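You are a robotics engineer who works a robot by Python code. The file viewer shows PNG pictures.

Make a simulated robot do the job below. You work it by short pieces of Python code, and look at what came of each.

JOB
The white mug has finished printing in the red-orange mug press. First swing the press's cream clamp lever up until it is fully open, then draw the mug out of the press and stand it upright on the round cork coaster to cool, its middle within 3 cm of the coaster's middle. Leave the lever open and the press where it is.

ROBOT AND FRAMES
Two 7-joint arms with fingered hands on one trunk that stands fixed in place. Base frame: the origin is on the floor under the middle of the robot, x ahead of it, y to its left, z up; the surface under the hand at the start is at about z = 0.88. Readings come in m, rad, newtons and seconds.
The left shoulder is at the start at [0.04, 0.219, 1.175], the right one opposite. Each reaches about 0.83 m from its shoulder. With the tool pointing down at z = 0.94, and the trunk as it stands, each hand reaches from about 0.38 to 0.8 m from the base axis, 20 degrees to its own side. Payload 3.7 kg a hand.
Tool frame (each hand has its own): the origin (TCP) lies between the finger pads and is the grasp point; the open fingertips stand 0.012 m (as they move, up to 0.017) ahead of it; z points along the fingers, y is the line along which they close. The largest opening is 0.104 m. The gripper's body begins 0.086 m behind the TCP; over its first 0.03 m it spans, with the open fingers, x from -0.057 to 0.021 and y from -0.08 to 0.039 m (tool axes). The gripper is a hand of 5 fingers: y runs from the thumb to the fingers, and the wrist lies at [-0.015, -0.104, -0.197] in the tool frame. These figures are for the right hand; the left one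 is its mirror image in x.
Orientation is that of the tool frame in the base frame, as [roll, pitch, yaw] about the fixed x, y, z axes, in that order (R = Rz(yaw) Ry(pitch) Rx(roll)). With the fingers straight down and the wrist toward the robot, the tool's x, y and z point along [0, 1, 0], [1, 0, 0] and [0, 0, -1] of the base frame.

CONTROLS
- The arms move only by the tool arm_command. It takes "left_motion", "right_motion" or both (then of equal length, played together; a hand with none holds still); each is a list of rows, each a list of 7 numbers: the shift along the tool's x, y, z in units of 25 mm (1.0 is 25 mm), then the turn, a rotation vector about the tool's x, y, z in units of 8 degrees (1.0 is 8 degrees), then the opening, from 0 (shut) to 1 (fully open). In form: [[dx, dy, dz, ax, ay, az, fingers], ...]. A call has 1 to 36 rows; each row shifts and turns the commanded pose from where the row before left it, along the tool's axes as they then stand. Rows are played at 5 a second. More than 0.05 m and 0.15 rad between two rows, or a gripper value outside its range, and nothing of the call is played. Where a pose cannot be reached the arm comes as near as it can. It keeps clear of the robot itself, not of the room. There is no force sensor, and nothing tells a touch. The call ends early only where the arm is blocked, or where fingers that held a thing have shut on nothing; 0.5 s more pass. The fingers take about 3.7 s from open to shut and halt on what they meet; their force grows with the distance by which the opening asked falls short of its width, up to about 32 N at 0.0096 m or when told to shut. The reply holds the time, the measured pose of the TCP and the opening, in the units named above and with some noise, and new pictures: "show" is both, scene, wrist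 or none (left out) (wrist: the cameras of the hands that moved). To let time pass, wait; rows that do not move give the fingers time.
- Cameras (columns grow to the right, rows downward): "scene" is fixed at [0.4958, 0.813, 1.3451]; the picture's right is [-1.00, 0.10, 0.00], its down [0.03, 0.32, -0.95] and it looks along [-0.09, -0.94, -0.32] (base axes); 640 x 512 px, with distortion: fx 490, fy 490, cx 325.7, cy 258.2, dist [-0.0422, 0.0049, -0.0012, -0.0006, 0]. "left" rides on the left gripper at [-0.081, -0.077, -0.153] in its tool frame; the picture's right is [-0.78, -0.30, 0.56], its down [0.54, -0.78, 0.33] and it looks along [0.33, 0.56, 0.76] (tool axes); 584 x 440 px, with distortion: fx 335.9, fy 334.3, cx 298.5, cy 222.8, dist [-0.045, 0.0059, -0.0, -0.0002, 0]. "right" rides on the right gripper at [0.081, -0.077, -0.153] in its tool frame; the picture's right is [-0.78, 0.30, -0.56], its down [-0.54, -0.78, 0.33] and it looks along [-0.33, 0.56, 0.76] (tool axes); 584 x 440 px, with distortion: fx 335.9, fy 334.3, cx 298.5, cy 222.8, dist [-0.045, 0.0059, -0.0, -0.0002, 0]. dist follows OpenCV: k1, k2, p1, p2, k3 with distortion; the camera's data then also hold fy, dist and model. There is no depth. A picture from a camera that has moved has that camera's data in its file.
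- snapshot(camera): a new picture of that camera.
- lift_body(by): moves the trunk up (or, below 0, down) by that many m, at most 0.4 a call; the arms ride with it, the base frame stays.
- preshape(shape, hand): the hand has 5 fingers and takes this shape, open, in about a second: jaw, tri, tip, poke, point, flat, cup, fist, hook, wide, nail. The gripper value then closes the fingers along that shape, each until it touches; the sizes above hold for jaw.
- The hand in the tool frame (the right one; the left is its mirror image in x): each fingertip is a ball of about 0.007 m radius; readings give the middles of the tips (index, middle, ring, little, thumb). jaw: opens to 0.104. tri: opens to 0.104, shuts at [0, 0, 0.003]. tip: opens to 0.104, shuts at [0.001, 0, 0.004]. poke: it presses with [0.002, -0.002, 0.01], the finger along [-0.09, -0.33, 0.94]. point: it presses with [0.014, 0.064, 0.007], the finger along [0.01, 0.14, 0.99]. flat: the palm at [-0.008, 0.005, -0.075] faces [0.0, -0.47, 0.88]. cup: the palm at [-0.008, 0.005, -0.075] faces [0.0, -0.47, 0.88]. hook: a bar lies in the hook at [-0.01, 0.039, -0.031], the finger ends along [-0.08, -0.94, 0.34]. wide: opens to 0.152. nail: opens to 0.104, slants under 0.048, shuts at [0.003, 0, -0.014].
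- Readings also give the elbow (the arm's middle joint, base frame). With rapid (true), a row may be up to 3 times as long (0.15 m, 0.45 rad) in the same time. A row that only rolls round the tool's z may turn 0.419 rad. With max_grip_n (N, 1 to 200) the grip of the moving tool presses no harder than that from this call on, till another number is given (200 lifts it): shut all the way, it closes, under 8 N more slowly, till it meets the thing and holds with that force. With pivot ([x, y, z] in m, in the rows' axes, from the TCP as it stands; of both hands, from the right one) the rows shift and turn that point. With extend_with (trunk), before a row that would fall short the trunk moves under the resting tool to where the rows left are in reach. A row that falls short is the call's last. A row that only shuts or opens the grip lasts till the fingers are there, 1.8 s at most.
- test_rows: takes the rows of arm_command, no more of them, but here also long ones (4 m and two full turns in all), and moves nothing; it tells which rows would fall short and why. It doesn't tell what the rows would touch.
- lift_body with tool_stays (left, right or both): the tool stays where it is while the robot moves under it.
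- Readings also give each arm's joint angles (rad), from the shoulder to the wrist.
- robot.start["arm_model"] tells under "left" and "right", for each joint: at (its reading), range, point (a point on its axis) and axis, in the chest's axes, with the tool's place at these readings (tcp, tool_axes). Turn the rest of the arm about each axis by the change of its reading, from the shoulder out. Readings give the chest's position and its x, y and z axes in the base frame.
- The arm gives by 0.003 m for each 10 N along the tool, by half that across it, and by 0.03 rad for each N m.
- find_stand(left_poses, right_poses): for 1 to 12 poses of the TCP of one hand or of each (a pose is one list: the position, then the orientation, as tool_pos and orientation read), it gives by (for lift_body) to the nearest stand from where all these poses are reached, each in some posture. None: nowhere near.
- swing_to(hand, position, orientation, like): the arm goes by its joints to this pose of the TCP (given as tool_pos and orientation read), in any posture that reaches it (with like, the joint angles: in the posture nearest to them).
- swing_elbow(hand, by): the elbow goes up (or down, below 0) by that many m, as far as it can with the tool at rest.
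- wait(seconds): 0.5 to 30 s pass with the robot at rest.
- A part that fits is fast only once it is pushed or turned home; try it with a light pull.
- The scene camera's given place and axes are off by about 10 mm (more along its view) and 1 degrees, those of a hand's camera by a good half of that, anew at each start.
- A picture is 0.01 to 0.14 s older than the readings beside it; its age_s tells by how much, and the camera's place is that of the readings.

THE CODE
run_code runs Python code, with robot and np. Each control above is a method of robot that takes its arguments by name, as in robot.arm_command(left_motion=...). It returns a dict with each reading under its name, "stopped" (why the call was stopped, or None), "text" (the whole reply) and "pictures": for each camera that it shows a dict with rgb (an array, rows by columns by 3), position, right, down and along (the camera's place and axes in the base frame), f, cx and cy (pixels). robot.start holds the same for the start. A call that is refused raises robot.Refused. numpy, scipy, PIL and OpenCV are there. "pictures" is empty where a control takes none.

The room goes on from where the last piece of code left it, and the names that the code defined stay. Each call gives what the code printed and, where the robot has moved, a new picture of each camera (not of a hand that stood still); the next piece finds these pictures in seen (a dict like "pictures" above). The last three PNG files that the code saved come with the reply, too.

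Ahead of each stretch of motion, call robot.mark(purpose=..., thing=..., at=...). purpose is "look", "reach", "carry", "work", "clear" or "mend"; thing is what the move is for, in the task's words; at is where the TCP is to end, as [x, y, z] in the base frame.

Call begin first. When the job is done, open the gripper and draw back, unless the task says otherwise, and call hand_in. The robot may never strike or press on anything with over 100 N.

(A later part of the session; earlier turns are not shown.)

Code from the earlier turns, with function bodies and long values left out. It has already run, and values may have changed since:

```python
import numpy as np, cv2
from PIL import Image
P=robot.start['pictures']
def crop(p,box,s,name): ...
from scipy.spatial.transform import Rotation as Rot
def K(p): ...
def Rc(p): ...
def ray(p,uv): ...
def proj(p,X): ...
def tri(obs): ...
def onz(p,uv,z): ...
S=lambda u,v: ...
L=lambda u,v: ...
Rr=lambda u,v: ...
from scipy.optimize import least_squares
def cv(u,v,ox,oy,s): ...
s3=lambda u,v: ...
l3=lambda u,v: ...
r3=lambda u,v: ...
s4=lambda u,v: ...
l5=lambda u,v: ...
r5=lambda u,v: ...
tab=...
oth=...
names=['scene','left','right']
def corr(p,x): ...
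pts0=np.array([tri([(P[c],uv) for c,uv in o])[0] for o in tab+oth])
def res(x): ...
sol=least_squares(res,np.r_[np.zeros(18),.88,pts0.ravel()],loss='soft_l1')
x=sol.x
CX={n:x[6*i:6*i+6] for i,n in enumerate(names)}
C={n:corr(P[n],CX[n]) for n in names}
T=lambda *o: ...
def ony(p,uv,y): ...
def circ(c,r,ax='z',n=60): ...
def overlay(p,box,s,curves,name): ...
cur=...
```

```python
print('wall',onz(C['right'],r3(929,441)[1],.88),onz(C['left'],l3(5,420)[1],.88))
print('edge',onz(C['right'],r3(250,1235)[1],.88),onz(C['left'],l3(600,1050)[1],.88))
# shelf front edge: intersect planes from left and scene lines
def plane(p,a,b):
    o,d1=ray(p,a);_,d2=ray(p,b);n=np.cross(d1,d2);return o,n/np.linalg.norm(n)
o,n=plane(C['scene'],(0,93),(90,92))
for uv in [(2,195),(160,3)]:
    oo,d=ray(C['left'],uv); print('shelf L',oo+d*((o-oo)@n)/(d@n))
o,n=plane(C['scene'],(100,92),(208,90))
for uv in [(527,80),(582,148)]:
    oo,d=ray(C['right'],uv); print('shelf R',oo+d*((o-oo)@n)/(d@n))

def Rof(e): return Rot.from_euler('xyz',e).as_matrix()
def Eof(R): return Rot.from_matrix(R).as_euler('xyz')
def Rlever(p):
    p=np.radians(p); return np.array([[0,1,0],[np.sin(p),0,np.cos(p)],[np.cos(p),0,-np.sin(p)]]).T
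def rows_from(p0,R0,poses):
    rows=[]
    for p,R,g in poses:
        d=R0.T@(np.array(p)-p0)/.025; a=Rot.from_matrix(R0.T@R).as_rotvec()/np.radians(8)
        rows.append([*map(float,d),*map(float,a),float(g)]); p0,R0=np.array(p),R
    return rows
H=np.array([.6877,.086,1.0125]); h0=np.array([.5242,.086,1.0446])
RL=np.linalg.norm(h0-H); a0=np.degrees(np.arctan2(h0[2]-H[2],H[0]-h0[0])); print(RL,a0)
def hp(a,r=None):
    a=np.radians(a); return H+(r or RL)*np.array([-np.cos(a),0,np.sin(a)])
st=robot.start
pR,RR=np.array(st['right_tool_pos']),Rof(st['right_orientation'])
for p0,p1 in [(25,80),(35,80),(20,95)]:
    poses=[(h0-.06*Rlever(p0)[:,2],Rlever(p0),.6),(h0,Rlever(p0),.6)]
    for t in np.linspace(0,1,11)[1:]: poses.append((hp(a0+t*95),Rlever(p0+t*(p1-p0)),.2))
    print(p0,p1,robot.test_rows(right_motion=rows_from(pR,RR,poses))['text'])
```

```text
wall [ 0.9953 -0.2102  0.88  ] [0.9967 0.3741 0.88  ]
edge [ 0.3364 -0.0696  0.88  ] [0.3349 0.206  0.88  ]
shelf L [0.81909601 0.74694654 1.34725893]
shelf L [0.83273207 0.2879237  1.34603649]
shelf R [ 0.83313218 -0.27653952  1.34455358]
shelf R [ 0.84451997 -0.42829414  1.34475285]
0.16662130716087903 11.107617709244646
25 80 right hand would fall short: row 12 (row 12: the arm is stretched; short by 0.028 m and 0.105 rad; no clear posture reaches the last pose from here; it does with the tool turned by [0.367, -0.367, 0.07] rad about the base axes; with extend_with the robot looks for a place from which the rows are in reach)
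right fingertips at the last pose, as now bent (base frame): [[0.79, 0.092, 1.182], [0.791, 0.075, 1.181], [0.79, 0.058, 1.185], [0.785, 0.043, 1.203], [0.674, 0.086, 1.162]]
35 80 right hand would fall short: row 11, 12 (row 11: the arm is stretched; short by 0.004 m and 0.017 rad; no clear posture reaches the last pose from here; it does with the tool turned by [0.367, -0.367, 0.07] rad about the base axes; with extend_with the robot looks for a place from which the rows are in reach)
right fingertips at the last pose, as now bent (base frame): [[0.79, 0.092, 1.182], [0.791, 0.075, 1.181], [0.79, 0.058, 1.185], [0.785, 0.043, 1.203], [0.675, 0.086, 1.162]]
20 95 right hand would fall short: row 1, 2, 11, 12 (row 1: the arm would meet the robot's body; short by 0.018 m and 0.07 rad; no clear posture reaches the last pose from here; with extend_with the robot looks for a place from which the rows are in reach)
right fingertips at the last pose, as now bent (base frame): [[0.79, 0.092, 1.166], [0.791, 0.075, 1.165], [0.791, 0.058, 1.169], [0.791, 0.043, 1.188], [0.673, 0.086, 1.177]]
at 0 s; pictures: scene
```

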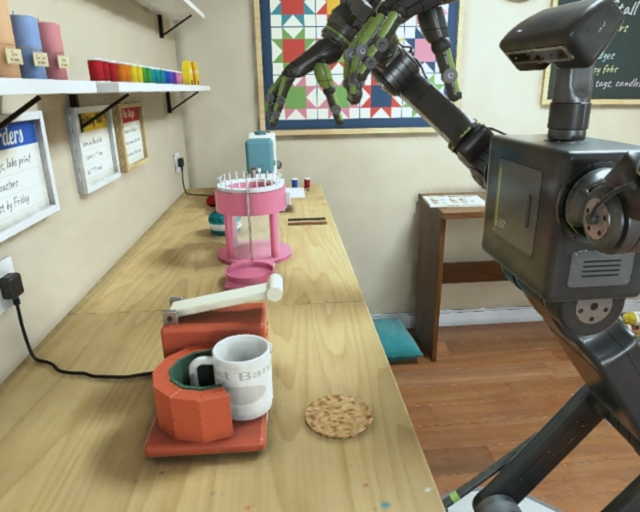

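```python
AM=robot.start['arm_model']; CH=np.array(st['chest position']); CA=np.array(st['chest axes']).T
def fk(h,q):
    m=AM[h]; R=np.eye(3); t=np.zeros(3); pts=[]
    for i in range(7):
        pt=np.array(m['point'][i]); ax=np.array(m['axis'][i]); pts.append(R@pt+t)
        Ri=Rot.from_rotvec(ax/np.linalg.norm(ax)*(q[i]-m['at'][i])).as_matrix()
        t=t+R@(pt-Ri@pt); R=R@Ri
    p=R@np.array(m['tcp'])+t; Rt=R@np.array(m['tool_axes']).T
    return CA@p+CH,CA@Rt,np.array(pts)@CA.T+CH
def ik(h,p,R,q0,w=0.01):
    lo,hi=np.array(AM[h]['range']).T
    def f(q):
        a,b,_=fk(h,q); return np.r_[(a-p)*5,Rot.from_matrix(b.T@R).as_rotvec(),w*(q-q0)]
    s=least_squares(f,np.clip(q0,lo+1e-3,hi-1e-3),bounds=(lo,hi)); return s.x,np.linalg.norm(s.fun[:6])
from scipy.spatial.transform import Slerp
def interp(p0,R0,p1,R1,n):
    sl=Slerp([0,1],Rot.from_matrix([R0,R1]))
    return [(p0+(p1-p0)*t,sl(t).as_matrix()) for t in np.linspace(0,1,n+1)[1:]]
def track(h,q,poses,n=6,pr=True):
    p0,R0,_=fk(h,q)
    for p,R,*g in poses:
        em=0
        for a,b in interp(p0,R0,np.array(p),R,n): q,e=ik(h,a,b,q); em=max(em,e)
        pts=fk(h,q)[2]
        if pr: print(np.round(p,3),q.round(2),round(em,3),'elb',pts[3].round(2),'wr',pts[5].round(2))
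        p0,R0=np.array(p),R
    return q
pL,RLf=np.array(st['left_tool_pos']),Rof(st['left_orientation'])
H[1]=h0[1]=.079
def Rmug(pitch,yaw):
    R=np.array([[0,0,-1],[0,1,0],[1,0,0.]]).T
    return Rot.from_euler('z',yaw,degrees=True).as_matrix()@Rot.from_euler('y',pitch,degrees=True).as_matrix()@R
for p0,p1 in [(35,85)]:
    poses=[(h0-.06*Rlever(p0)[:,2],Rlever(p0),.6),(h0,Rlever(p0),.6)]
    for t in np.linspace(0,1,6)[1:]: poses.append((hp(a0+t*95),Rlever(p0+t*(p1-p0)),.2))
    print(p0,p1,robot.test_rows(left_motion=rows_from(pL,RLf,poses))['text'])
    q=track('left',np.array(st['left_joint angles']),poses)
    print('right');track('right',np.array(st['right_joint angles']),poses)
for pi,ya in [(30,-25),(50,-25),(70,-10),(90,0)]:
    R=Rmug(pi,ya); g=np.array([.573,.1975,.978])
    ps=[(np.array([.6,.1,1.22]),Rlever(70),1),(g-.08*R[:,2],R,1),(g,R,1),(np.array([.436,.204,.957]),R,1)]
    print(pi,ya,robot.test_rows(left_motion=rows_from(pL,RLf,poses+ps))['text'].split('\n')[0]);track('left',q,ps)
```

```text
35 85 left hand would fall short: row 1, 2, 3, 4, 5, 6, 7 (row 1: joint 4 at its end (1 is at the shoulder); short by 0.113 m and 0.349 rad; the last pose is in reach with the trunk moved by 0.05 m; with extend_with the robot looks for a place from which the rows are in reach)
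left fingertips at the last pose, as now bent (base frame): [[0.791, 0.072, 1.176], [0.792, 0.089, 1.175], [0.793, 0.106, 1.179], [0.788, 0.121, 1.198], [0.674, 0.078, 1.167]]
[0.475 0.079 1.079] [-1.15  2.57  0.92  2.46 -0.01 -1.68  2.11] 0.133 elb [0.3  0.38 1.28] wr [0.26 0.13 1.13]
[0.524 0.079 1.045] [-1.15  2.57  0.81  2.29 -0.07 -1.48  2.2 ] 0.19 elb [0.3  0.38 1.27] wr [0.31 0.14 1.1 ]
[0.544 0.079 1.096] [-1.15  2.57  1.08  2.2   0.25 -1.43  1.97] 0.162 elb [0.29 0.38 1.28] wr [0.33 0.11 1.17]
[0.579 0.079 1.138] [-1.15  2.57  1.3   1.99  0.59 -1.29  1.66] 0.037 elb [0.29 0.38 1.28] wr [0.38 0.1  1.24]
[0.626 0.079 1.167] [-1.15  2.57  1.4   1.72  0.88 -1.12  1.35] 0.098 elb [0.29 0.38 1.28] wr [0.44 0.12 1.3 ]
[0.679 0.079 1.179] [-1.15  2.57  1.4   1.5   1.12 -0.95  1.11] 0.274 elb [0.29 0.38 1.28] wr [0.49 0.16 1.32]
[0.734 0.079 1.173] [-1.15  2.57  1.34  1.36  1.3  -0.82  0.96] 0.497 elb [0.29 0.38 1.28] wr [0.52 0.19 1.31]
right
[0.475 0.079 1.079] [ 1.98 -0.15 -2.1   2.01 -2.72  1.91 -0.85] 0.0 elb [ 0.33 -0.15  1.29] wr [0.25 0.06 1.11]
[0.524 0.079 1.045] [ 1.9  -0.15 -2.21  1.85 -2.81  1.78 -0.83] 0.0 elb [ 0.34 -0.15  1.26] wr [0.3  0.06 1.07]
[0.544 0.079 1.096] [ 2.03 -0.03 -2.04  1.82 -2.6   1.55 -1.02] 0.0 elb [ 0.33 -0.19  1.31] wr [0.33 0.06 1.16]
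[0.579 0.079 1.138] [ 2.08  0.03 -1.93  1.63 -2.36  1.33 -1.3 ] 0.0 elb [ 0.32 -0.21  1.32] wr [0.38 0.06 1.24]
[0.626 0.079 1.167] [ 2.06  0.   -1.85  1.28 -2.1   1.19 -1.67] 0.0 elb [ 0.32 -0.2   1.32] wr [0.45 0.06 1.3 ]
[0.679 0.079 1.179] [ 1.96 -0.18 -1.74  0.68 -1.86  1.14 -2.17] 0.0 elb [ 0.33 -0.14  1.29] wr [0.53 0.06 1.34]
[0.734 0.079 1.173] [ 1.87 -0.38 -1.61  0.13 -1.78  1.06 -2.57] 0.188 elb [ 0.31 -0.08  1.26] wr [0.57 0.04 1.34]
30 -25 left hand would fall short: row 1, 2, 3, 4, 5, 6, 7, 8, 9, 10, 11 (row 1: joint 4 at its end (1 is at the shoulder); short by 0.113 m and 0.349 rad; another posture of the arm reaches the last pose; with extend_with the robot looks for a place from which the rows are in reach)
[0.6  0.1  1.22] [-1.12  2.57  1.57  1.65  1.08 -1.29  1.14] 0.047 elb [0.29 0.38 1.3 ] wr [0.43 0.13 1.36]
[0.51  0.227 1.018] [-1.15  2.11  0.92  2.33  0.4  -1.32  3.  ] 0.154 elb [0.2  0.48 1.24] wr [0.31 0.23 1.14]
[0.573 0.198 0.978] [-1.15  2.36  0.86  2.04  0.56 -1.14  3.  ] 0.266 elb [0.26 0.43 1.26] wr [0.39 0.21 1.12]
[0.436 0.204 0.957] [-1.15  1.98  0.75  2.51  0.25 -1.28  3.  ] 0.326 elb [0.17 0.5  1.22] wr [0.25 0.25 1.1 ]
50 -25 left hand would fall short: row 1, 2, 3, 4, 5, 6, 7, 8, 11 (row 1: joint 4 at its end (1 is at the shoulder); short by 0.113 m and 0.349 rad; another posture of the arm reaches the last pose; with extend_with the robot looks for a place from which the rows are in reach)
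[0.6  0.1  1.22] [-1.12  2.57  1.57  1.65  1.08 -1.29  1.14] 0.047 elb [0.29 0.38 1.3 ] wr [0.43 0.13 1.36]
[0.526 0.219 1.039] [-1.15  2.3   1.1   2.17  0.81 -1.48  2.8 ] 0.0 elb [0.25 0.44 1.26] wr [0.36 0.18 1.18]
[0.573 0.198 0.978] [-1.15  2.54  0.84  1.96  0.77 -1.27  3.  ] 0.001 elb [0.29 0.39 1.27] wr [0.4  0.16 1.12]
[0.436 0.204 0.957] [-1.15  2.27  0.86  2.44  0.67 -1.48  3.  ] 0.138 elb [0.24 0.45 1.25] wr [0.28 0.19 1.12]
70 -10 left hand would fall short: row 1, 2, 3, 4, 5, 6, 7, 8, 9, 10, 11 (row 1: joint 4 at its end (1 is at the shoulder); short by 0.113 m and 0.349 rad; another posture of the arm reaches the last pose; with extend_with the robot looks for a place from which the rows are in reach)
[0.6  0.1  1.22] [-1.12  2.57  1.57  1.65  1.08 -1.29  1.14] 0.047 elb [0.29 0.38 1.3 ] wr [0.43 0.13 1.36]
[0.546 0.202 1.053] [-1.15  2.57  1.22  1.78  1.26 -1.72  2.62] 0.047 elb [0.29 0.38 1.28] wr [0.44 0.13 1.24]
[0.573 0.198 0.978] [-1.15  2.57  0.99  1.78  1.22 -1.42  2.7 ] 0.173 elb [0.3  0.38 1.28] wr [0.45 0.15 1.17]
[0.436 0.204 0.957] [-1.15  2.56  0.99  2.16  1.26 -1.65  3.  ] 0.135 elb [0.29 0.38 1.28] wr [0.35 0.12 1.15]
90 0 left hand would fall short: row 1, 2, 3, 4, 5, 6, 7, 8, 9, 10, 11 (row 1: joint 4 at its end (1 is at the shoulder); short by 0.113 m and 0.349 rad; another posture of the arm reaches the last pose; with extend_with the robot looks for a place from which the rows are in reach)
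[0.6  0.1  1.22] [-1.12  2.57  1.57  1.65  1.08 -1.29  1.14] 0.047 elb [0.29 0.38 1.3 ] wr [0.43 0.13 1.36]
[0.573 0.198 1.058] [-1.15  2.57  1.24  1.54  1.48 -1.76  2.4 ] 0.315 elb [0.29 0.38 1.28] wr [0.49 0.16 1.27]
[0.573 0.198 0.978] [-1.15  2.57  1.03  1.61  1.51 -1.52  2.49] 0.358 elb [0.29 0.38 1.28] wr [0.49 0.17 1.2 ]
[0.436 0.204 0.957] [-1.15  2.57  1.02  1.94  1.59 -1.69  2.81] 0.309 elb [0.3  0.38 1.28] wr [0.41 0.13 1.17]
at 0 s; pictures: scene
```

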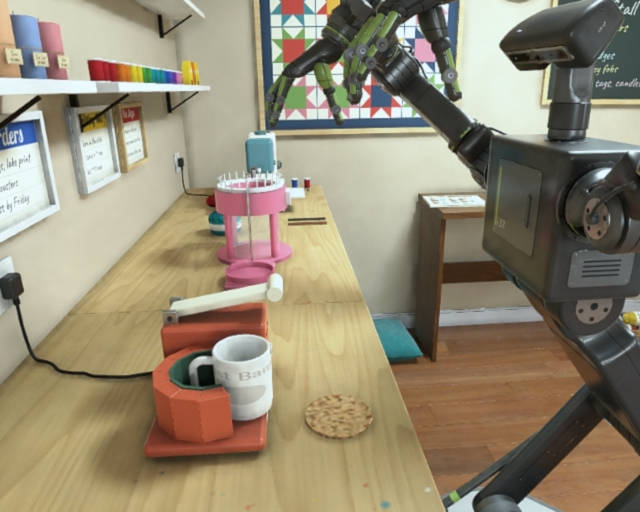

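```python
H[1]=h0[1]=.086
for p0,p1 in [(32,68)]:
    poses=[(h0-.06*Rlever(p0)[:,2],Rlever(p0),.6),(h0,Rlever(p0),.6)]
    for t in np.linspace(0,1,9)[1:]: poses.append((hp(a0+t*95),Rlever(p0+t*(p1-p0)),.2))
    print(p0,p1,robot.test_rows(right_motion=rows_from(pR,RR,poses))['text'])
    track('right',np.array(st['right_joint angles']),poses)
qL=np.array(st['left_joint angles'])
for pi,ya in [(25,-40),(25,-60),(40,-30),(40,-45),(40,-60),(55,-30),(55,-45),(55,-60),(75,-45),(90,-45),(90,-30)]:
    R=Rmug(pi,ya); g=np.array([.573,.1975,.978])
    ps=[(g-.08*R[:,2],R,1),(g,R,1),(np.array([.436,.204,.957]),R,1),(np.array([.436,.204,.957])-.08*R[:,2],R,1)]
    print(pi,ya,robot.test_rows(left_motion=rows_from(pL,RLf,ps))['text'].split('\n')[0]);track('left',qL,ps)
```

```text
.81] 0.0 elb [ 0.34 -0.14  1.26] wr [0.3  0.07 1.06]
[0.534 0.086 1.078] [ 1.98 -0.13 -2.14  1.83 -2.74  1.7  -0.89] 0.0 elb [ 0.33 -0.16  1.29] wr [0.31 0.07 1.11]
[0.551 0.086 1.108] [ 2.04 -0.07 -2.07  1.79 -2.64  1.56 -1.  ] 0.0 elb [ 0.32 -0.18  1.31] wr [0.33 0.07 1.16]
[0.573 0.086 1.134] [ 2.08 -0.02 -2.01  1.7  -2.54  1.43 -1.13] 0.0 elb [ 0.32 -0.19  1.32] wr [0.36 0.07 1.2 ]
[0.601 0.086 1.155] [ 2.09 -0.01 -1.97  1.56 -2.43  1.3  -1.28] 0.0 elb [ 0.32 -0.2   1.33] wr [0.39 0.07 1.24]
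[0.632 0.086 1.17 ] [ 2.08 -0.02 -1.93  1.37 -2.31  1.18 -1.45] 0.0 elb [ 0.32 -0.19  1.32] wr [0.43 0.07 1.27]
[0.666 0.086 1.178] [ 2.04 -0.06 -1.9   1.13 -2.18  1.09 -1.66] 0.0 elb [ 0.32 -0.18  1.31] wr [0.47 0.07 1.29]
[0.7   0.086 1.179] [ 1.97 -0.16 -1.86  0.81 -2.05  1.02 -1.93] 0.0 elb [ 0.33 -0.15  1.29] wr [0.52 0.07 1.31]
[0.734 0.086 1.173] [ 1.84 -0.4  -1.69  0.19 -1.94  0.93 -2.38] 0.016 elb [ 0.31 -0.08  1.25] wr [0.56 0.07 1.31]
25 -40 left hand would fall short: row 1, 2, 3, 4 (row 1: joint 1, 7 at its end (1 is at the shoulder); short by 0.016 m and 0.07 rad; the last pose is in reach with the trunk moved by -0.3 m; with extend_with the robot looks for a place from which the rows are in reach)
[0.517 0.244 1.012] [-1.15  1.91  0.8   2.28  0.1  -0.92  3.  ] 0.086 elb [0.15 0.51 1.21] wr [0.31 0.29 1.1 ]
[0.573 0.198 0.978] [-1.15  2.21  0.8   2.06  0.31 -0.86  3.  ] 0.236 elb [0.23 0.46 1.24] wr [0.38 0.25 1.11]
[0.436 0.204 0.957] [-1.15  1.83  0.62  2.5  -0.07 -1.02  3.  ] 0.239 elb [0.13 0.52 1.2 ] wr [0.24 0.28 1.08]
[0.38  0.251 0.991] [-0.74  1.15  0.17  2.51 -0.32 -0.7   2.67] 0.198 elb [-0.03  0.51  1.07] wr [0.19 0.32 1.03]
25 -60 left hand would fall short: row 1, 2, 3 (row 1: joint 1, 7 at its end (1 is at the shoulder); short by 0.005 m and 0.017 rad; another posture of the arm reaches the last pose; with extend_with the robot looks for a place from which the rows are in reach)
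[0.537 0.26  1.012] [-1.15  1.83  0.78  2.02 -0.09 -0.31  3.  ] 0.024 elb [0.13 0.52 1.2 ] wr [0.35 0.37 1.09]
[0.573 0.198 0.978] [-1.15  2.13  0.74  1.95  0.1  -0.43  3.  ] 0.166 elb [0.21 0.48 1.23] wr [0.4  0.3  1.09]
[0.436 0.204 0.957] [-1.15  1.73  0.58  2.37 -0.27 -0.59  3.  ] 0.158 elb [0.1  0.53 1.18] wr [0.26 0.32 1.05]
[0.4   0.267 0.991] [-1.15  1.29  0.72  2.39  0.08 -0.29  2.45] 0.071 elb [-0.02  0.53  1.13] wr [0.22 0.37 1.06]
40 -30 left hand would fall short: row 2, 3, 4 (row 2: joint 1, 7 at its end (1 is at the shoulder); short by 0.051 m and 0.0 rad; the last pose is in reach with the trunk moved by -0.25 m; with extend_with the robot looks for a place from which the rows are in reach)
[0.52  0.228 1.029] [-1.05  2.21  0.84  2.28  0.52 -1.29  3.  ] 0.0 elb [0.22 0.46 1.26] wr [0.33 0.22 1.14]
[0.573 0.198 0.978] [-1.15  2.41  0.83  2.02  0.58 -1.14  3.  ] 0.098 elb [0.27 0.42 1.26] wr [0.39 0.2  1.12]
[0.436 0.204 0.957] [-1.15  2.1   0.76  2.5   0.36 -1.35  3.  ] 0.18 elb [0.2  0.49 1.23] wr [0.26 0.23 1.11]
[0.383 0.235 1.008] [-0.98  2.1   0.78  2.51  0.63 -1.39  2.98] 0.31 elb [0.19 0.49 1.26] wr [0.27 0.22 1.15]
40 -45 left hand would fall short: row 3, 4 (row 3: joint 1, 7 at its end (1 is at the shoulder); short by 0.069 m and 0.0 rad; the last pose is in reach with the trunk moved by -0.2 m; with extend_with the robot looks for a place from which the rows are in reach)
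[0.53  0.241 1.029] [-0.95  2.04  0.72  2.21  0.45 -0.88  2.74] 0.0 elb [0.17 0.5  1.25] wr [0.34 0.28 1.14]
[0.573 0.198 0.978] [-1.15  2.31  0.74  2.03  0.32 -0.89  3.  ] 0.005 elb [0.25 0.44 1.25] wr [0.39 0.24 1.09]
[0.436 0.204 0.957] [-1.15  2.04  0.62  2.49  0.08 -1.16  3.  ] 0.034 elb [0.19 0.5  1.22] wr [0.25 0.25 1.08]
[0.393 0.247 1.008] [-0.61  1.46  0.4   2.51  0.5  -0.89  2.26] 0.167 elb [0.04 0.54 1.14] wr [0.24 0.32 1.12]
40 -60 every row is in reach
[0.542 0.251 1.029] [-0.99  1.93  0.78  2.04  0.66 -0.49  2.27] 0.0 elb [0.15 0.51 1.23] wr [0.37 0.34 1.14]
[0.573 0.198 0.978] [-1.15  2.2   0.74  1.94  0.23 -0.52  2.83] 0.0 elb [0.23 0.47 1.24] wr [0.4  0.28 1.09]
[0.436 0.204 0.957] [-1.14  1.85  0.63  2.4   0.01 -0.76  2.76] 0.0 elb [0.14 0.52 1.2 ] wr [0.27 0.29 1.07]
[0.405 0.257 1.008] [-0.98  1.39  0.79  2.48  0.65 -0.69  1.96] 0.0 elb [0.01 0.53 1.14] wr [0.23 0.34 1.12]
55 -30 left hand would fall short: row 3, 4 (row 3: joint 1, 7 at its end (1 is at the shoulder); short by 0.024 m and 0.0 rad; the last pose is in reach with the trunk moved by -0.15 m; with extend_with the robot looks for a place from which the rows are in reach)
[0.533 0.22  1.044] [-0.76  2.52  0.63  2.12  1.   -1.1   2.84] 0.0 elb [0.23 0.4  1.36] wr [0.37 0.19 1.2 ]
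[0.573 0.198 0.978] [-1.07  2.57  0.77  1.94  0.85 -1.15  2.88] 0.0 elb [0.29 0.38 1.29] wr [0.41 0.17 1.13]
[0.436 0.204 0.957] [-1.15  2.32  0.84  2.43  0.67 -1.49  3.  ] 0.042 elb [0.25 0.44 1.26] wr [0.28 0.18 1.12]
[0.396 0.227 1.023] [-0.89  2.23  0.89  2.51  0.98 -1.51  2.87] 0.117 elb [0.21 0.46 1.29] wr [0.27 0.19 1.19]
55 -45 left hand would fall short: row 4 (row 4: joint 4 at its end (1 is at the shoulder); short by 0.058 m and 0.0 rad; the last pose is in reach with the trunk moved by -0.15 m; with extend_with the robot looks for a place from which the rows are in reach)
[0.541 0.23  1.044] [-0.78  2.3   0.65  2.09  0.9  -0.91  2.5 ] 0.0 elb [0.21 0.45 1.32] wr [0.38 0.24 1.2 ]
[0.573 0.198 0.978] [-1.03  2.45  0.71  1.96  0.73 -0.9   2.69] 0.0 elb [0.26 0.41 1.29] wr [0.41 0.21 1.13]
[0.436 0.204 0.957] [-1.01  2.25  0.62  2.46  0.47 -1.22  2.89] 0.0 elb [0.22 0.46 1.27] wr [0.27 0.22 1.11]
[0.404 0.236 1.023] [-0.54  2.06  0.45  2.51  0.82 -1.07  2.55] 0.09 elb [0.14 0.49 1.3 ] wr [0.26 0.26 1.18]
55 -60 every row is in reach
[0.55  0.237 1.044] [-0.8   2.18  0.65  1.99  1.01 -0.64  2.07] 0.0 elb [0.19 0.47 1.3 ] wr [0.4  0.29 1.2 ]
[0.573 0.198 0.978] [-1.08  2.31  0.77  1.91  0.73 -0.66  2.35] 0.0 elb [0.24 0.44 1.27] wr [0.42 0.25 1.13]
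[0.436 0.204 0.957] [-1.06  1.99  0.7   2.41  0.43 -0.94  2.46] 0.0 elb [0.17 0.5  1.23] wr [0.28 0.26 1.11]
[0.413 0.244 1.023] [-0.73  1.68  0.7   2.49  0.84 -0.99  1.99] 0.0 elb [0.08 0.53 1.2 ] wr [0.26 0.3  1.18]
75 -45 every row is in reach
[0.558 0.212 1.055] [-0.82  2.57  0.76  1.82  1.37 -1.09  2.08] 0.0 elb [0.25 0.38 1.35] wr [0.44 0.18 1.24]
[0.573 0.198 0.978] [-1.09  2.57  0.87  1.78  1.14 -1.13  2.2 ] 0.0 elb [0.29 0.38 1.29] wr [0.45 0.17 1.16]
[0.436 0.204 0.957] [-1.02  2.4   0.81  2.32  0.96 -1.33  2.54] 0.0 elb [0.25 0.42 1.29] wr [0.32 0.18 1.14]
[0.421 0.219 1.034] [-0.78  2.28  0.87  2.37  1.2  -1.38  2.35] 0.0 elb [0.2  0.45 1.32] wr [0.3  0.19 1.22]
90 -45 left hand would fall short: row 1, 2, 3 (row 1: joint 1, 2 at its end (1 is at the shoulder); short by 0.023 m and 0.052 rad; another posture of the arm reaches the last pose; with extend_with the robot looks for a place from which the rows are in reach)
[0.573 0.198 1.058] [-1.15  2.57  1.23  1.61  1.28 -1.54  1.78] 0.059 elb [0.29 0.38 1.28] wr [0.48 0.15 1.26]
[0.573 0.198 0.978] [-1.15  2.57  1.    1.69  1.24 -1.31  1.93] 0.116 elb [0.3  0.38 1.28] wr [0.47 0.16 1.18]
[0.436 0.204 0.957] [-1.12  2.5   0.97  2.16  1.19 -1.53  2.3 ] 0.072 elb [0.28 0.4  1.28] wr [0.35 0.14 1.15]
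[0.436 0.204 1.037] [-0.95  2.46  1.07  2.15  1.38 -1.61  2.15] 0.0 elb [0.25 0.41 1.32] wr [0.35 0.14 1.23]
90 -30 left hand would fall short: row 1, 2, 3 (row 1: joint 1, 2 at its end (1 is at the shoulder); short by 0.058 m and 0.175 rad; another posture of the arm reaches the last pose; with extend_with the robot looks for a place from which the rows are in reach)
[0.573 0.198 1.058] [-1.15  2.57  1.24  1.6   1.32 -1.63  1.99] 0.15 elb [0.29 0.38 1.28] wr [0.48 0.15 1.26]
[0.573 0.198 0.978] [-1.15  2.57  1.01  1.68  1.31 -1.4   2.12] 0.202 elb [0.3  0.38 1.28] wr [0.47 0.16 1.19]
[0.436 0.204 0.957] [-1.15  2.57  1.01  2.07  1.32 -1.63  2.49] 0.158 elb [0.3  0.38 1.28] wr [0.37 0.12 1.15]
[0.436 0.204 1.037] [-0.99  2.54  1.1   2.05  1.48 -1.73  2.36] 0.0 elb [0.27 0.39 1.31] wr [0.37 0.12 1.23]
at 0 s; pictures: scene
```

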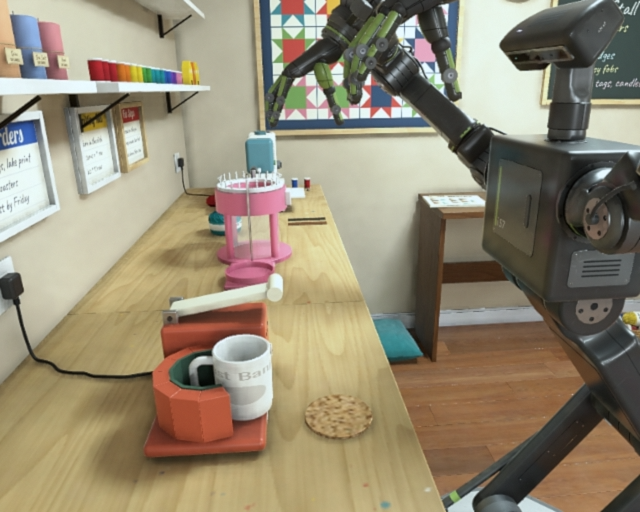

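```python
rng=np.random.default_rng(0)
lo,hi=np.array(AM['left']['range']).T
def sols(h,p,R,n=40):
    out=[]
    for i in range(n):
        q,e=ik(h,p,R,lo+(hi-lo)*rng.random(7),w=0.001)
        if e<2e-3: out.append((float(np.min(np.minimum(q-lo,hi-q))),q))
    out.sort(key=lambda a:-a[0]); return out
g=np.array([.573,.1975,.978])
for pi,ya in [(35,0),(50,0),(65,-5)]:
    R=Rmug(pi,ya); print(pi,ya)
    for m,q in sols('left',g,R)[:6]: print('  ',round(m,2),q.round(2),fk('left',q)[2][3].round(2))
print('lever')
for m,q in sols('left',h0,Rlever(35))[:8]: print('  ',round(m,2),q.round(2),fk('left',q)[2][3].round(2))
```

```text
35 0
   0.35 [ 0.46 -0.05 -0.38  1.86  2.32  1.65 -1.19] [0.2 0.2 0.9]
   0.34 [ 0.45 -0.06 -0.37  1.86 -0.83 -1.64  1.95] [0.19 0.19 0.9 ]
   0.3 [ 0.49  0.02 -0.44  1.86 -0.77 -1.7   2.01] [0.2  0.22 0.9 ]
   0.21 [ 1.69  0.48 -2.04  1.86 -2.49  1.79  0.24] [0.33 0.35 1.2 ]
   0.13 [ 0.63  0.24 -0.68  1.86 -0.52 -1.87  2.24] [0.23 0.28 0.93]
   0.01 [ 0.89  0.46 -1.04  1.86 -0.16 -1.99  2.59] [0.27 0.34 1.  ]
50 0
   0.38 [ 1.9   0.4  -2.19  1.77 -2.1   1.6   0.08] [0.33 0.33 1.26]
   0.33 [ 1.82  0.44 -2.07  1.77 -2.17  1.68  0.03] [0.33 0.34 1.24]
   0.28 [ 1.76  0.47 -2.    1.77 -2.22  1.73 -0.  ] [0.33 0.35 1.22]
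   0.23 [ 2.    0.32 -2.33  1.77 -2.    1.48  0.14] [0.32 0.3  1.29]
   0.11 [ 0.55 -0.3  -0.15  1.77 -0.96 -1.69  1.59] [0.21 0.12 0.93]
   0.09 [ 1.49  0.53 -1.64  1.77 -2.47  1.92 -0.2 ] [0.32 0.36 1.15]
65 -5
   0.37 [ 1.84  0.45 -2.02  1.65 -1.99  1.64 -0.31] [0.32 0.34 1.24]
   0.21 [ 2.05  0.31 -2.35  1.65 -1.77  1.39 -0.23] [0.32 0.3  1.3 ]
   0.21 [ 1.66  0.5  -1.77  1.65  0.98 -1.8   2.74] [0.33 0.35 1.2 ]
   0.16 [ 1.61  0.51 -1.7   1.65 -2.21  1.84 -0.43] [0.33 0.36 1.18]
   0.12 [ 2.11  0.25 -2.45  1.65 -1.7   1.31 -0.22] [0.31 0.28 1.32]
   0.11 [ 2.01  0.35 -2.28  1.65  1.32 -1.45  2.89] [0.32 0.31 1.29]
lever
   0.29 [ 0.27  0.11 -0.54  2.23 -0.6  -1.01  0.6 ] [0.14 0.24 0.87]
   0.29 [ 0.64  0.5  -0.97  2.23 -0.57 -1.33  1.1 ] [0.22 0.36 0.95]
   0.29 [ 1.12  0.64 -1.48  2.23 -0.43 -1.55  1.5 ] [0.28 0.39 1.06]
   0.29 [ 1.34  0.64 -1.73  2.23 -0.35 -1.62  1.68] [0.3  0.39 1.11]
   0.29 [ 1.54  0.59 -1.94  2.23 -0.27 -1.68  1.85] [0.31 0.38 1.16]
   0.29 [ 1.58  0.58 -1.98  2.23 -0.24 -1.69  1.89] [0.31 0.38 1.17]
   0.29 [ 0.56  0.44 -0.88  2.23  2.55  1.27 -2.13] [0.21 0.34 0.93]
   0.29 [ 0.38  0.27 -0.68  2.23  2.53  1.13 -2.35] [0.17 0.29 0.89]
at 0 s; pictures: none, as the robot has not moved
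```

```python
cmd={'left':[pL.copy(),RLf.copy(),1.0],'right':[pR.copy(),RR.copy(),1.0]}
last=None
def ss(t): return t*t*(3-2*t)
def seg(a,b,n,ease=ss):
    sl=Slerp([0,1],Rot.from_matrix([a[1],b[1]]))
    return [(np.array(a[0])+(np.array(b[0])-a[0])*s,sl(s).as_matrix(),a[2]+(b[2]-a[2])*s) for s in np.clip(ease(np.linspace(0,1,n+1)[1:]),0,1)]
def test(h,poses): return robot.test_rows(**{h+'_motion':rows_from(cmd[h][0],cmd[h][1],poses)})['text'].split('\n')[0]
def play(h,poses,**k):
    global last
    r=robot.arm_command(**{h+'_motion':rows_from(cmd[h][0],cmd[h][1],poses)},**k); last=r
    cmd[h]=[np.array(poses[-1][0]),poses[-1][1],poses[-1][2]]
    p=np.array(r[h+'_tool_pos']);R=Rof(r[h+'_orientation'])
    print('stopped',r['stopped'],'pos',p,'err mm',((p-cmd[h][0])*1000).round(1),'rot err',Rot.from_matrix(cmd[h][1].T@R).as_rotvec().round(3),'open',r[h+'_opening'])
    return r
pre=(h0-.05*Rlever(35)[:,2],Rlever(35),.55)
ps=seg(cmd['right'],pre,13)
t=test('right',ps);print(t)
if t.startswith('every'):
    robot.mark(purpose='reach',thing='cream clamp lever',at=h0.tolist())
    r=play('right',ps);print(r['text'])
```

```text
every row is in reach
stopped None pos [0.4821 0.0858 1.0763] err mm [-1.1 -0.2  3. ] rot err [ 0.    -0.006  0.   ] open 0.0581
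clock: 3.7
left_tool_pos: [0.3597, 0.2297, 1.3322]
left_orientation: [-3.139, 0.002, 1.572]
left_opening: 0.1035
left_shape: jaw
left_fingertips: [[-0.0062, 0.0582, 0.0035], [0.0104, 0.0592, 0.0042], [0.0279, 0.0603, 0.0], [0.0426, 0.0576, -0.0193], [0.0002, -0.0598, 0.0021]]
left_joint angles: [-0.033, 2.37, 0.86, 1.782, 2.154, -1.457, 0.752]
left_elbow: [0.0611, 0.4283, 1.4152]
right_tool_pos: [0.4821, 0.0858, 1.0763]
right_orientation: [2.182, 0.003, 1.566]
right_opening: 0.0581
right_shape: jaw
right_fingertips: [[0.0059, 0.0357, 0.0037], [-0.0111, 0.0351, 0.0039], [-0.0273, 0.036, -0.0002], [-0.0433, 0.0376, -0.0118], [0.0002, -0.0365, 0.0026]]
right_joint angles: [1.868, -0.113, -2.035, 1.977, -2.836, 1.944, -0.977]
right_elbow: [0.3426, -0.1622, 1.2597]
right joints allow a turn about the tool's z of: [0.873, -0.698]
trunk travel left (down, up): [-0.412, 0.06]
chest position: [0.0009, 0.0021, 1.1755]
chest axes: [[1.0, 0.0, -0.0013], [0.0, 1.0, -0.0017], [0.0013, 0.0017, 1.0]]
at 4 s; pictures: scene, right
```

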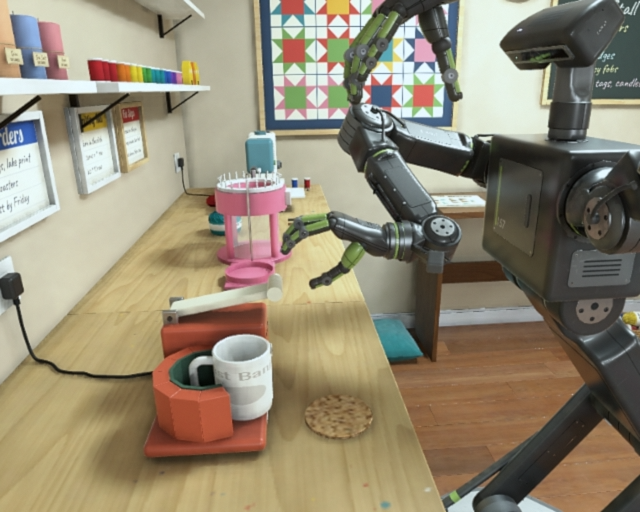

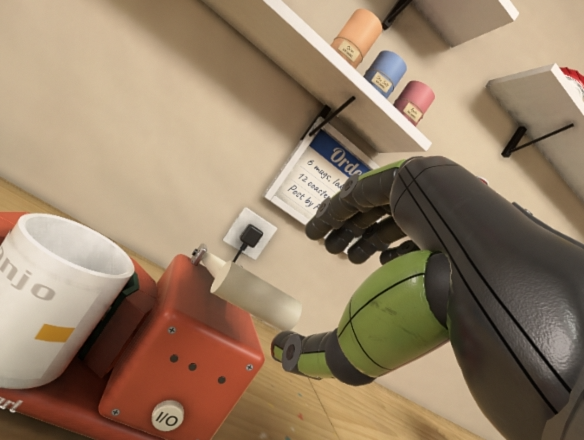

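```python
P1=dict(seen); r1=r
def tips(r,h): return np.array(r[h+'_fingertips'])@Rof(r[h+'_orientation']).T+np.array(r[h+'_tool_pos'])
cur=[circ([.5728,.1975,1.001],.0405),circ([.5728,.1975,.906],.0405),circ([.5242,.1121,1.0446],.012,'y'),circ([.5242,.0526,1.0446],.012,'y'),np.array([[.5387,.0827,.9266]]),np.array([[.6878,.1115,1.0108]])]
tp=[circ(t,.007,'y') for t in tips(r,'right')]
overlay(corr(seen['scene'],CX['scene']),(150,190,400,400),4,cur+tp,'a.png')
overlay(corr(seen['right'],CX['right']),(0,150,420,440),3,cur+[t[None] for t in tips(r,'right')],'b.png')
```

```text
at 4 s; pictures: a.png, b.png
```

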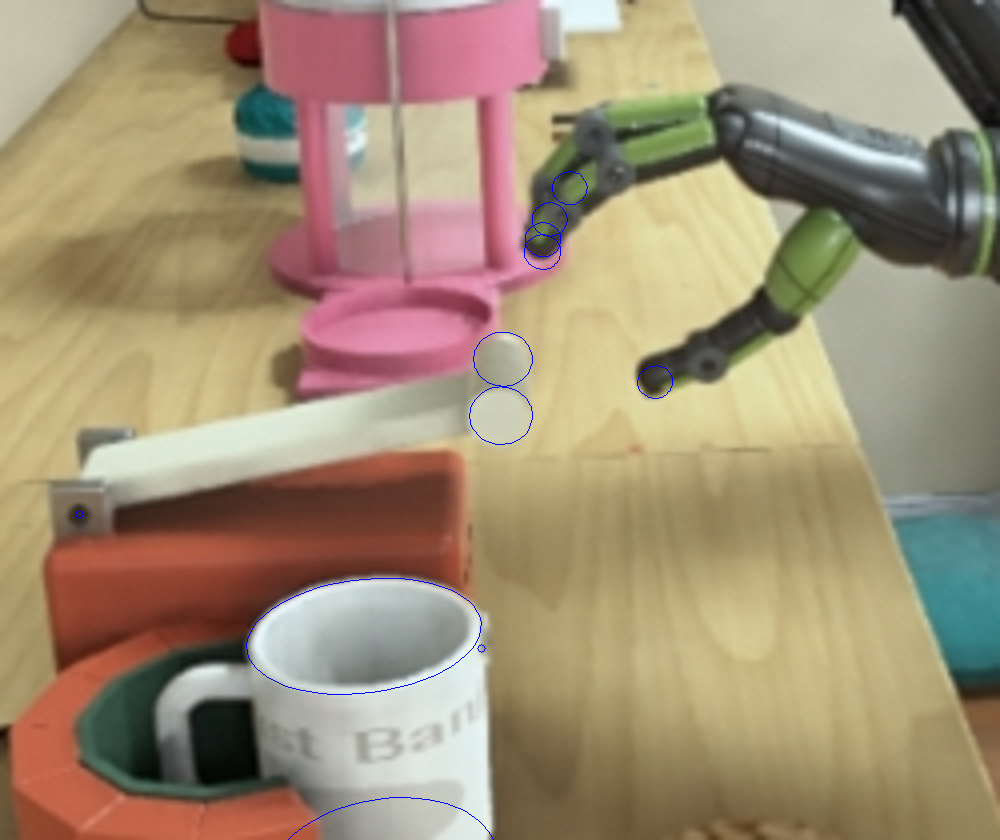

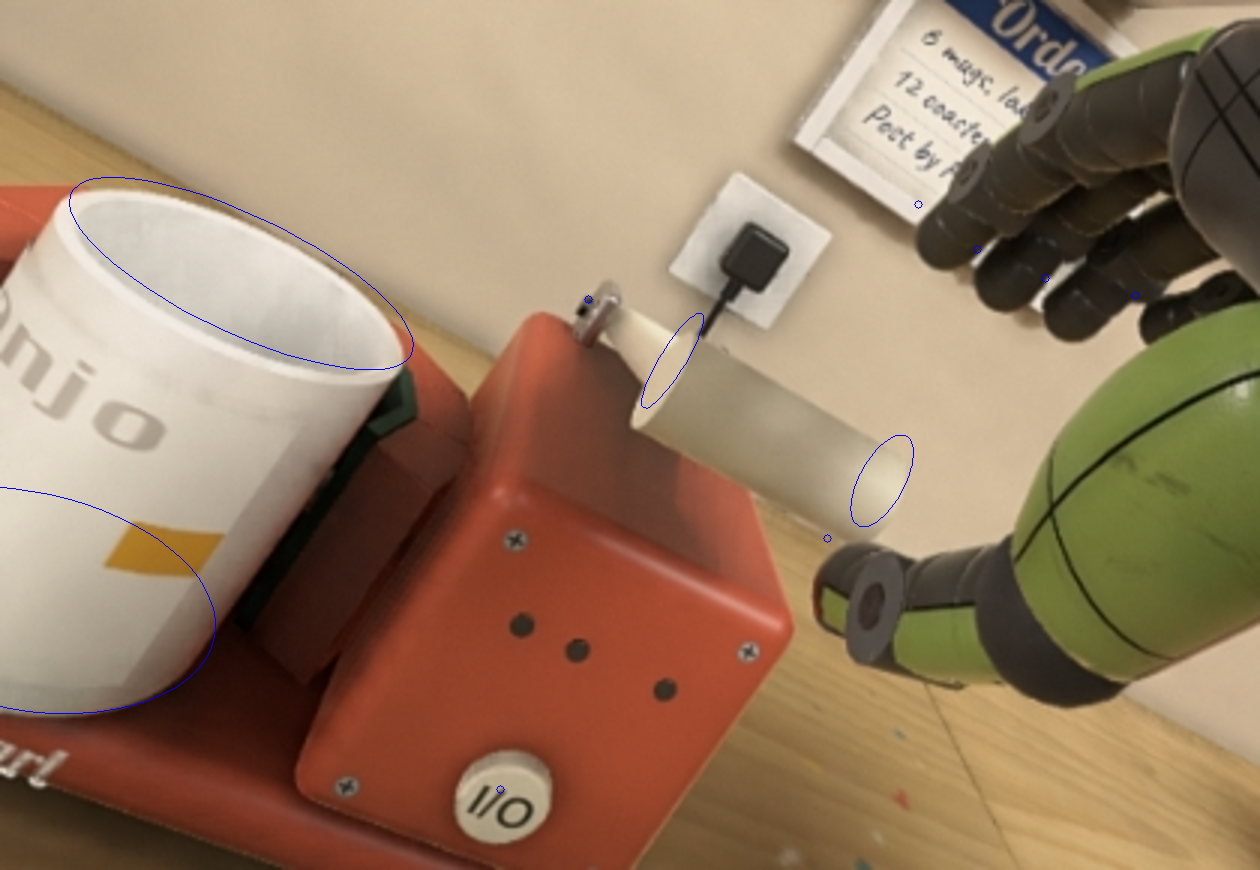

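```python
overlay(P['left'],(200,150,330,260),7,[t[None] for t in tips(st,'left')],'a.png')
overlay(P['right'],(290,150,420,260),7,[t[None] for t in tips(st,'right')],'b.png')
overlay(corr(seen['scene'],CX['scene']),(320,0,480,130),6,[circ(t,.007,'y') for t in tips(r,'left')],'c.png')
```

```text
at 4 s; pictures: a.png, b.png, c.png
```

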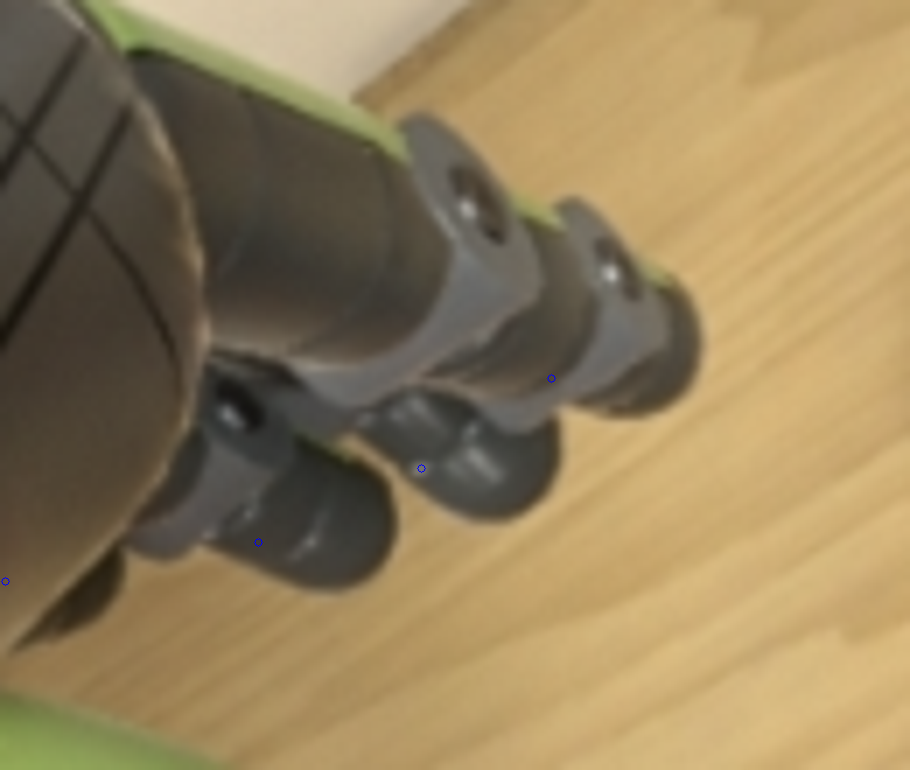

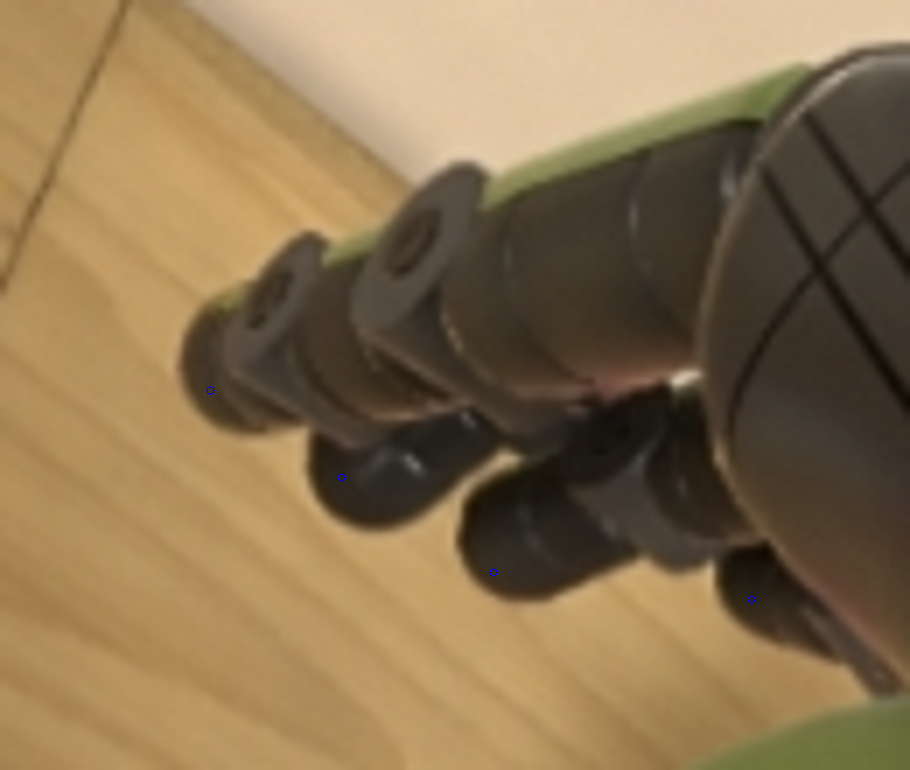

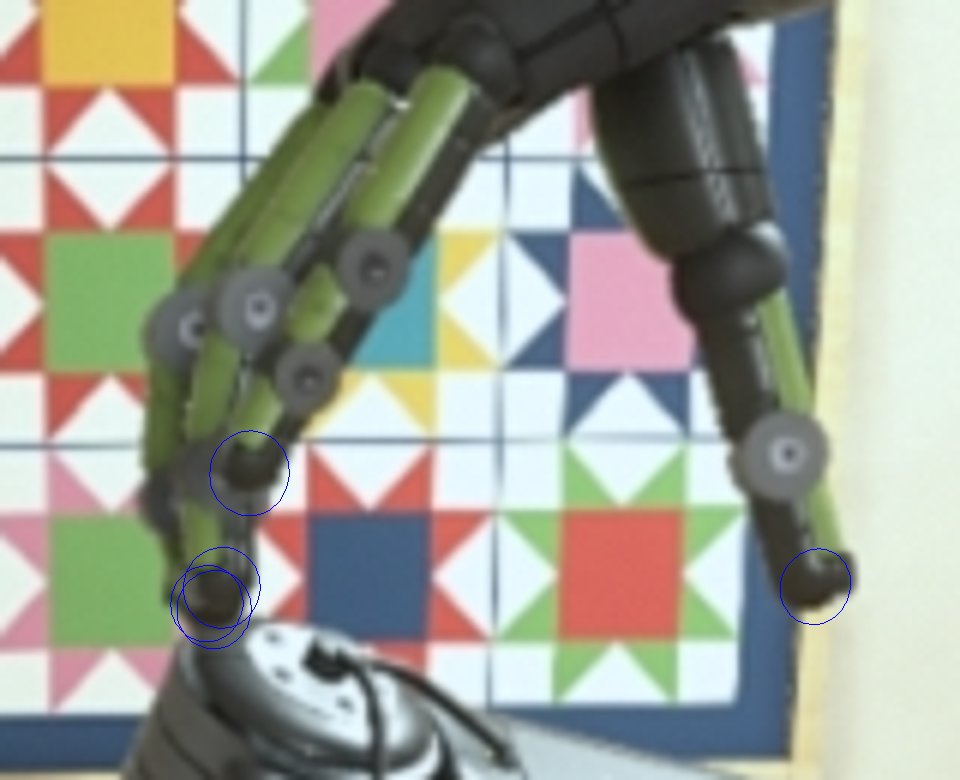

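```python
V={'scene':('scene',P['scene']),'left':('left',P['left']),'right':('right',P['right']),'r1':('right',P1['right'])}
q3=lambda u,v:('r1',cv(u,v,0,150,3))
tab2=[list(o) for o in tab]; tab2[5].append(q3(902,799)); tab2[6].append(q3(900,735))
oth2=[[s3(51,462),r3(789,183),l3(316,30),q3(729,297)],[l3(263,67),r3(743,133),q3(669,270)],[r3(905,128),q3(831,236)],[s3(180,178),r3(1150,296)],
[s4(580,135),l5(592,505),r5(185,620),q3(663,382)],[s4(160,205),l5(355,183),r5(640,250)],[s4(185,152),l5(492,85),r5(805,362)],[l5(729,583),r5(349,840),q3(501,803)],[s4(836,622),l5(583,1055)],[s4(445,355),l5(303,610)],
[s4(160,235),q3(583,311)],[l5(590,551),q3(515,540)],[l5(636,638),r5(241,772),q3(346,787)],[r5(493,814),q3(749,652)],[l5(763,478),q3(665,690)],[l5(641,552),q3(522,625)]]
known=[]
zl=Rof(st['left_orientation'])[:,2]; zr1=Rof(r1['right_orientation'])[:,2]
for t,uv in zip(tips(st,'left'),[(632,348),(492,454),(330,524)]): known.append(('left',cv(*uv,200,150,7),t,zl))
for t,uv in zip(tips(st,'right'),[(248,366),(374,464),(524,537)]): known.append(('right',cv(*uv,290,150,7),t,zl))
for t,uv in zip(tips(r1,'right'),[(947,238),(1004,282),(1073,312)]): known.append(('r1',cv(*uv,0,150,3),t,zr1))
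known+=[('scene',cv(541,246,150,190,4),tips(r1,'right')[0],zr1),('scene',cv(656,376,150,190,4),tips(r1,'right')[4],zr1),('scene',cv(812,575,320,0,6),tips(r1,'left')[4],zl),('scene',cv(213,595,320,0,6),tips(r1,'left')[1],zl)]
pts0=np.array([tri([(corr(V[c][1],CX[V[c][0]]),uv) for c,uv in o])[0] for o in tab2+oth2])
def cams(x):
    cx={n:x[6*i:6*i+6] for i,n in enumerate(names)}
    return {k:corr(p,cx[n]+(x[20:26] if k=='r1' else 0)) for k,(n,p) in V.items()}
def res(x):
    C=cams(x); zt=x[18]; X=x[26:].reshape(-1,3); r=[]
    for j,o in enumerate(tab2+oth2):
        for c,uv in o: r+=list((proj(C[c],X[j])[0]-uv)/(0.5 if j<len(tab2) else 0.7))
        if j<len(tab2): r.append((X[j,2]-zt)/0.0005)
    for c,uv,t,z in known: r+=list((proj(C[c],t-x[19]*z)[0]-uv)/(0.9 if c=='scene' else 2))
    r+=list(x[0:3]/np.array([.007,.007,.012]))+list(x[3:6]/.012)
    for i in (1,2): r+=list(x[6*i:6*i+3]/.004)+list(x[6*i+3:6*i+6]/.008)
    r+=[(zt-.88)/.004,(x[19]-.001)/.002]+list(x[20:23]/.0007)+list(x[23:26]/.003)
    return np.array(r)
sol=least_squares(res,np.r_[x[:19],0,np.zeros(6),pts0.ravel()],loss='soft_l1',x_scale=.01)
x2=sol.x;print(x2[:18].reshape(3,6).round(4),x2[18:26].round(4),sol.cost);print(res(x2).round(1))
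CX={n:x2[6*i:6*i+6] for i,n in enumerate(names)}; C=cams(x2)
print(x2[26:].reshape(-1,3)[len(tab2):].round(4))
print('handle -y end',T(s4(582,80),l5(802,385),r5(460,775)))
print('ring top', T(s4(398,540),l5(155,718)), T(l5(330,440),r5(330,337)))
```

```text
[[-0.0047  0.007   0.0003  0.008   0.0153 -0.0102]
 [-0.0074  0.0011  0.0096  0.003  -0.0006  0.0016]
 [-0.0026  0.0009 -0.0048  0.005   0.0069  0.0051]] [ 8.799e-01 -3.000e-04 -3.000e-04 -1.500e-03  2.000e-04 -2.300e-03
  2.300e-03 -6.000e-04] 18.698869084836822
[-0.1  0.1  0.2  0.1  0.1 -0.  -0.2 -0.2  0.1 -0.1  0.3 -0.4 -0.4 -0.3
 -0.3 -0.   0.   0.   0.   0.  -0.4 -0.5 -0.2  0.7 -0.  -0.4  0.1  0.3
  0.2 -0.   0.1  0.1  0.3  0.1  0.1  0.  -0.1 -0.3 -0.  -0.2 -0.1 -0.
  0.2  0.   0.1  0.2  0.2 -0.1  0.  -0.  -0.4 -0.3  0.1 -0.1  0.2  0.
 -0.1 -0.2 -0.  -0.1  0.7  0.5 -0.1  0.1  0.2  0.  -0.  -0.2 -0.  -0.5
  0.3 -0.1  0.3  0.1  0.5 -0.   0.3 -1.  -0.2 -0.3  0.2  0.7  0.3  0.3
  0.1 -0.3 -0.4 -1.3  0.6 -0.4 -0.5  1.  -0.2  0.  -0.1 -0.   0.2  0.2
  0.1  0.2 -0.1 -0.2 -0.1 -0.1 -0.1  0.1 -0.3  1.1  0.4  0.4  0.   0.
  0.2 -0.4 -0.4 -0.2  0.5  0.2 -0.2 -0.1 -0.1 -0.3 -0.5  0.4  0.2  0.4
  0.2 -0.9 -0.7 -1.   0.1  0.4  0.2  0.1 -0.  -0.2  0.2  0.1 -0.1 -0.2
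  0.1  1.   0.5 -0.3  0.  -0.  -0.  -0.  -0.3  0.2  0.2  0.5 -0.  -0.2
  0.1  0.3 -0.1 -0.2  0.2 -0.  -0.1 -0.1  0.1 -0.  -0.  -0.  -0.2  0.4
 -0.1 -0.4 -0.8  0.1  0.1  0.6  0.2 -0.3  0.1  1.2 -0.5 -0.2 -0.2 -0.1
 -0.4 -0.2  0.5 -0.9 -0.4 -0.9 -0.   0.   0.2  0.3 -0.7  1.   0.   0.7
  1.3 -0.9 -1.9  0.3  2.4  0.4 -0.1  0.2 -0.7  0.2 -1.2  0.6  0.9  0.6
 -0.  -0.7 -0.4 -2.1  0.3 -0.8  0.8 -0.2]
[[ 0.9767  0.0051  0.9974]
 [ 0.9936  0.0462  0.9905]
 [ 0.9947 -0.0346  1.0716]
 [ 0.974  -0.2171  1.1132]
 [ 0.5252  0.1191  1.0423]
 [ 0.6873  0.1147  1.0206]
 [ 0.6876  0.0643  1.021 ]
 [ 0.537   0.0899  0.9289]
 [ 0.4369  0.2106  0.8817]
 [ 0.5726  0.2038  0.9986]
 [ 0.687   0.1202  1.0091]
 [ 0.5421  0.1228  0.9876]
 [ 0.5424  0.1228  0.9147]
 [ 0.5415  0.0564  0.9881]
 [ 0.5417  0.0695  0.9696]
 [ 0.5418  0.1098  0.9697]]
handle -y end (array([0.5249, 0.0596, 1.0423]), [0.0005, 0.0017, 0.0014])
ring top (array([0.5849, 0.2696, 0.9687]), [0.0001, 0.0001]) (array([0.6421, 0.1685, 0.9683]), [0.0004, 0.0004])
at 4 s; pictures: none, as the robot has not moved
```

```python
def sync(h,r): cmd[h][0]=np.array(r[h+'_tool_pos']);cmd[h][1]=Rof(r[h+'_orientation'])
sync('right',r1)
H=np.array([.6871,.093,1.0100]); h0=np.array([.525,.093,1.0423])
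RL=np.linalg.norm(h0-H); a0=np.degrees(np.arctan2(h0[2]-H[2],H[0]-h0[0])); print(RL,a0)
def pit(a): return 35+(a-a0)*0.36
def lp(a,g):
    R=Rlever(pit(a)); return (hp(a)+.002*R[:,2],R,g)
ps=seg(cmd['right'],lp(a0,.42),5)
ps+=[lp(a0,0.)]
print(test('right',ps))
r=play('right',ps,max_grip_n=16);print(r['right_fingertips'],r['right_joint angles'])
```

```text
0.16528672057972474 11.269142889421106
every row is in reach
stopped None pos [0.5258 0.0928 1.0388] err mm [-0.8 -0.2 -2.4] rot err [-0.003  0.007 -0.001] open 0.0157
[[0.0074, 0.0169, 0.0052], [-0.0109, 0.017, 0.0043], [-0.028, 0.0181, 0.0013], [-0.0425, 0.0126, -0.0119], [0.0001, -0.0152, 0.0031]] [1.836, -0.15, -2.162, 1.812, -2.866, 1.794, -0.892]
at 7 s; pictures: scene, right
```

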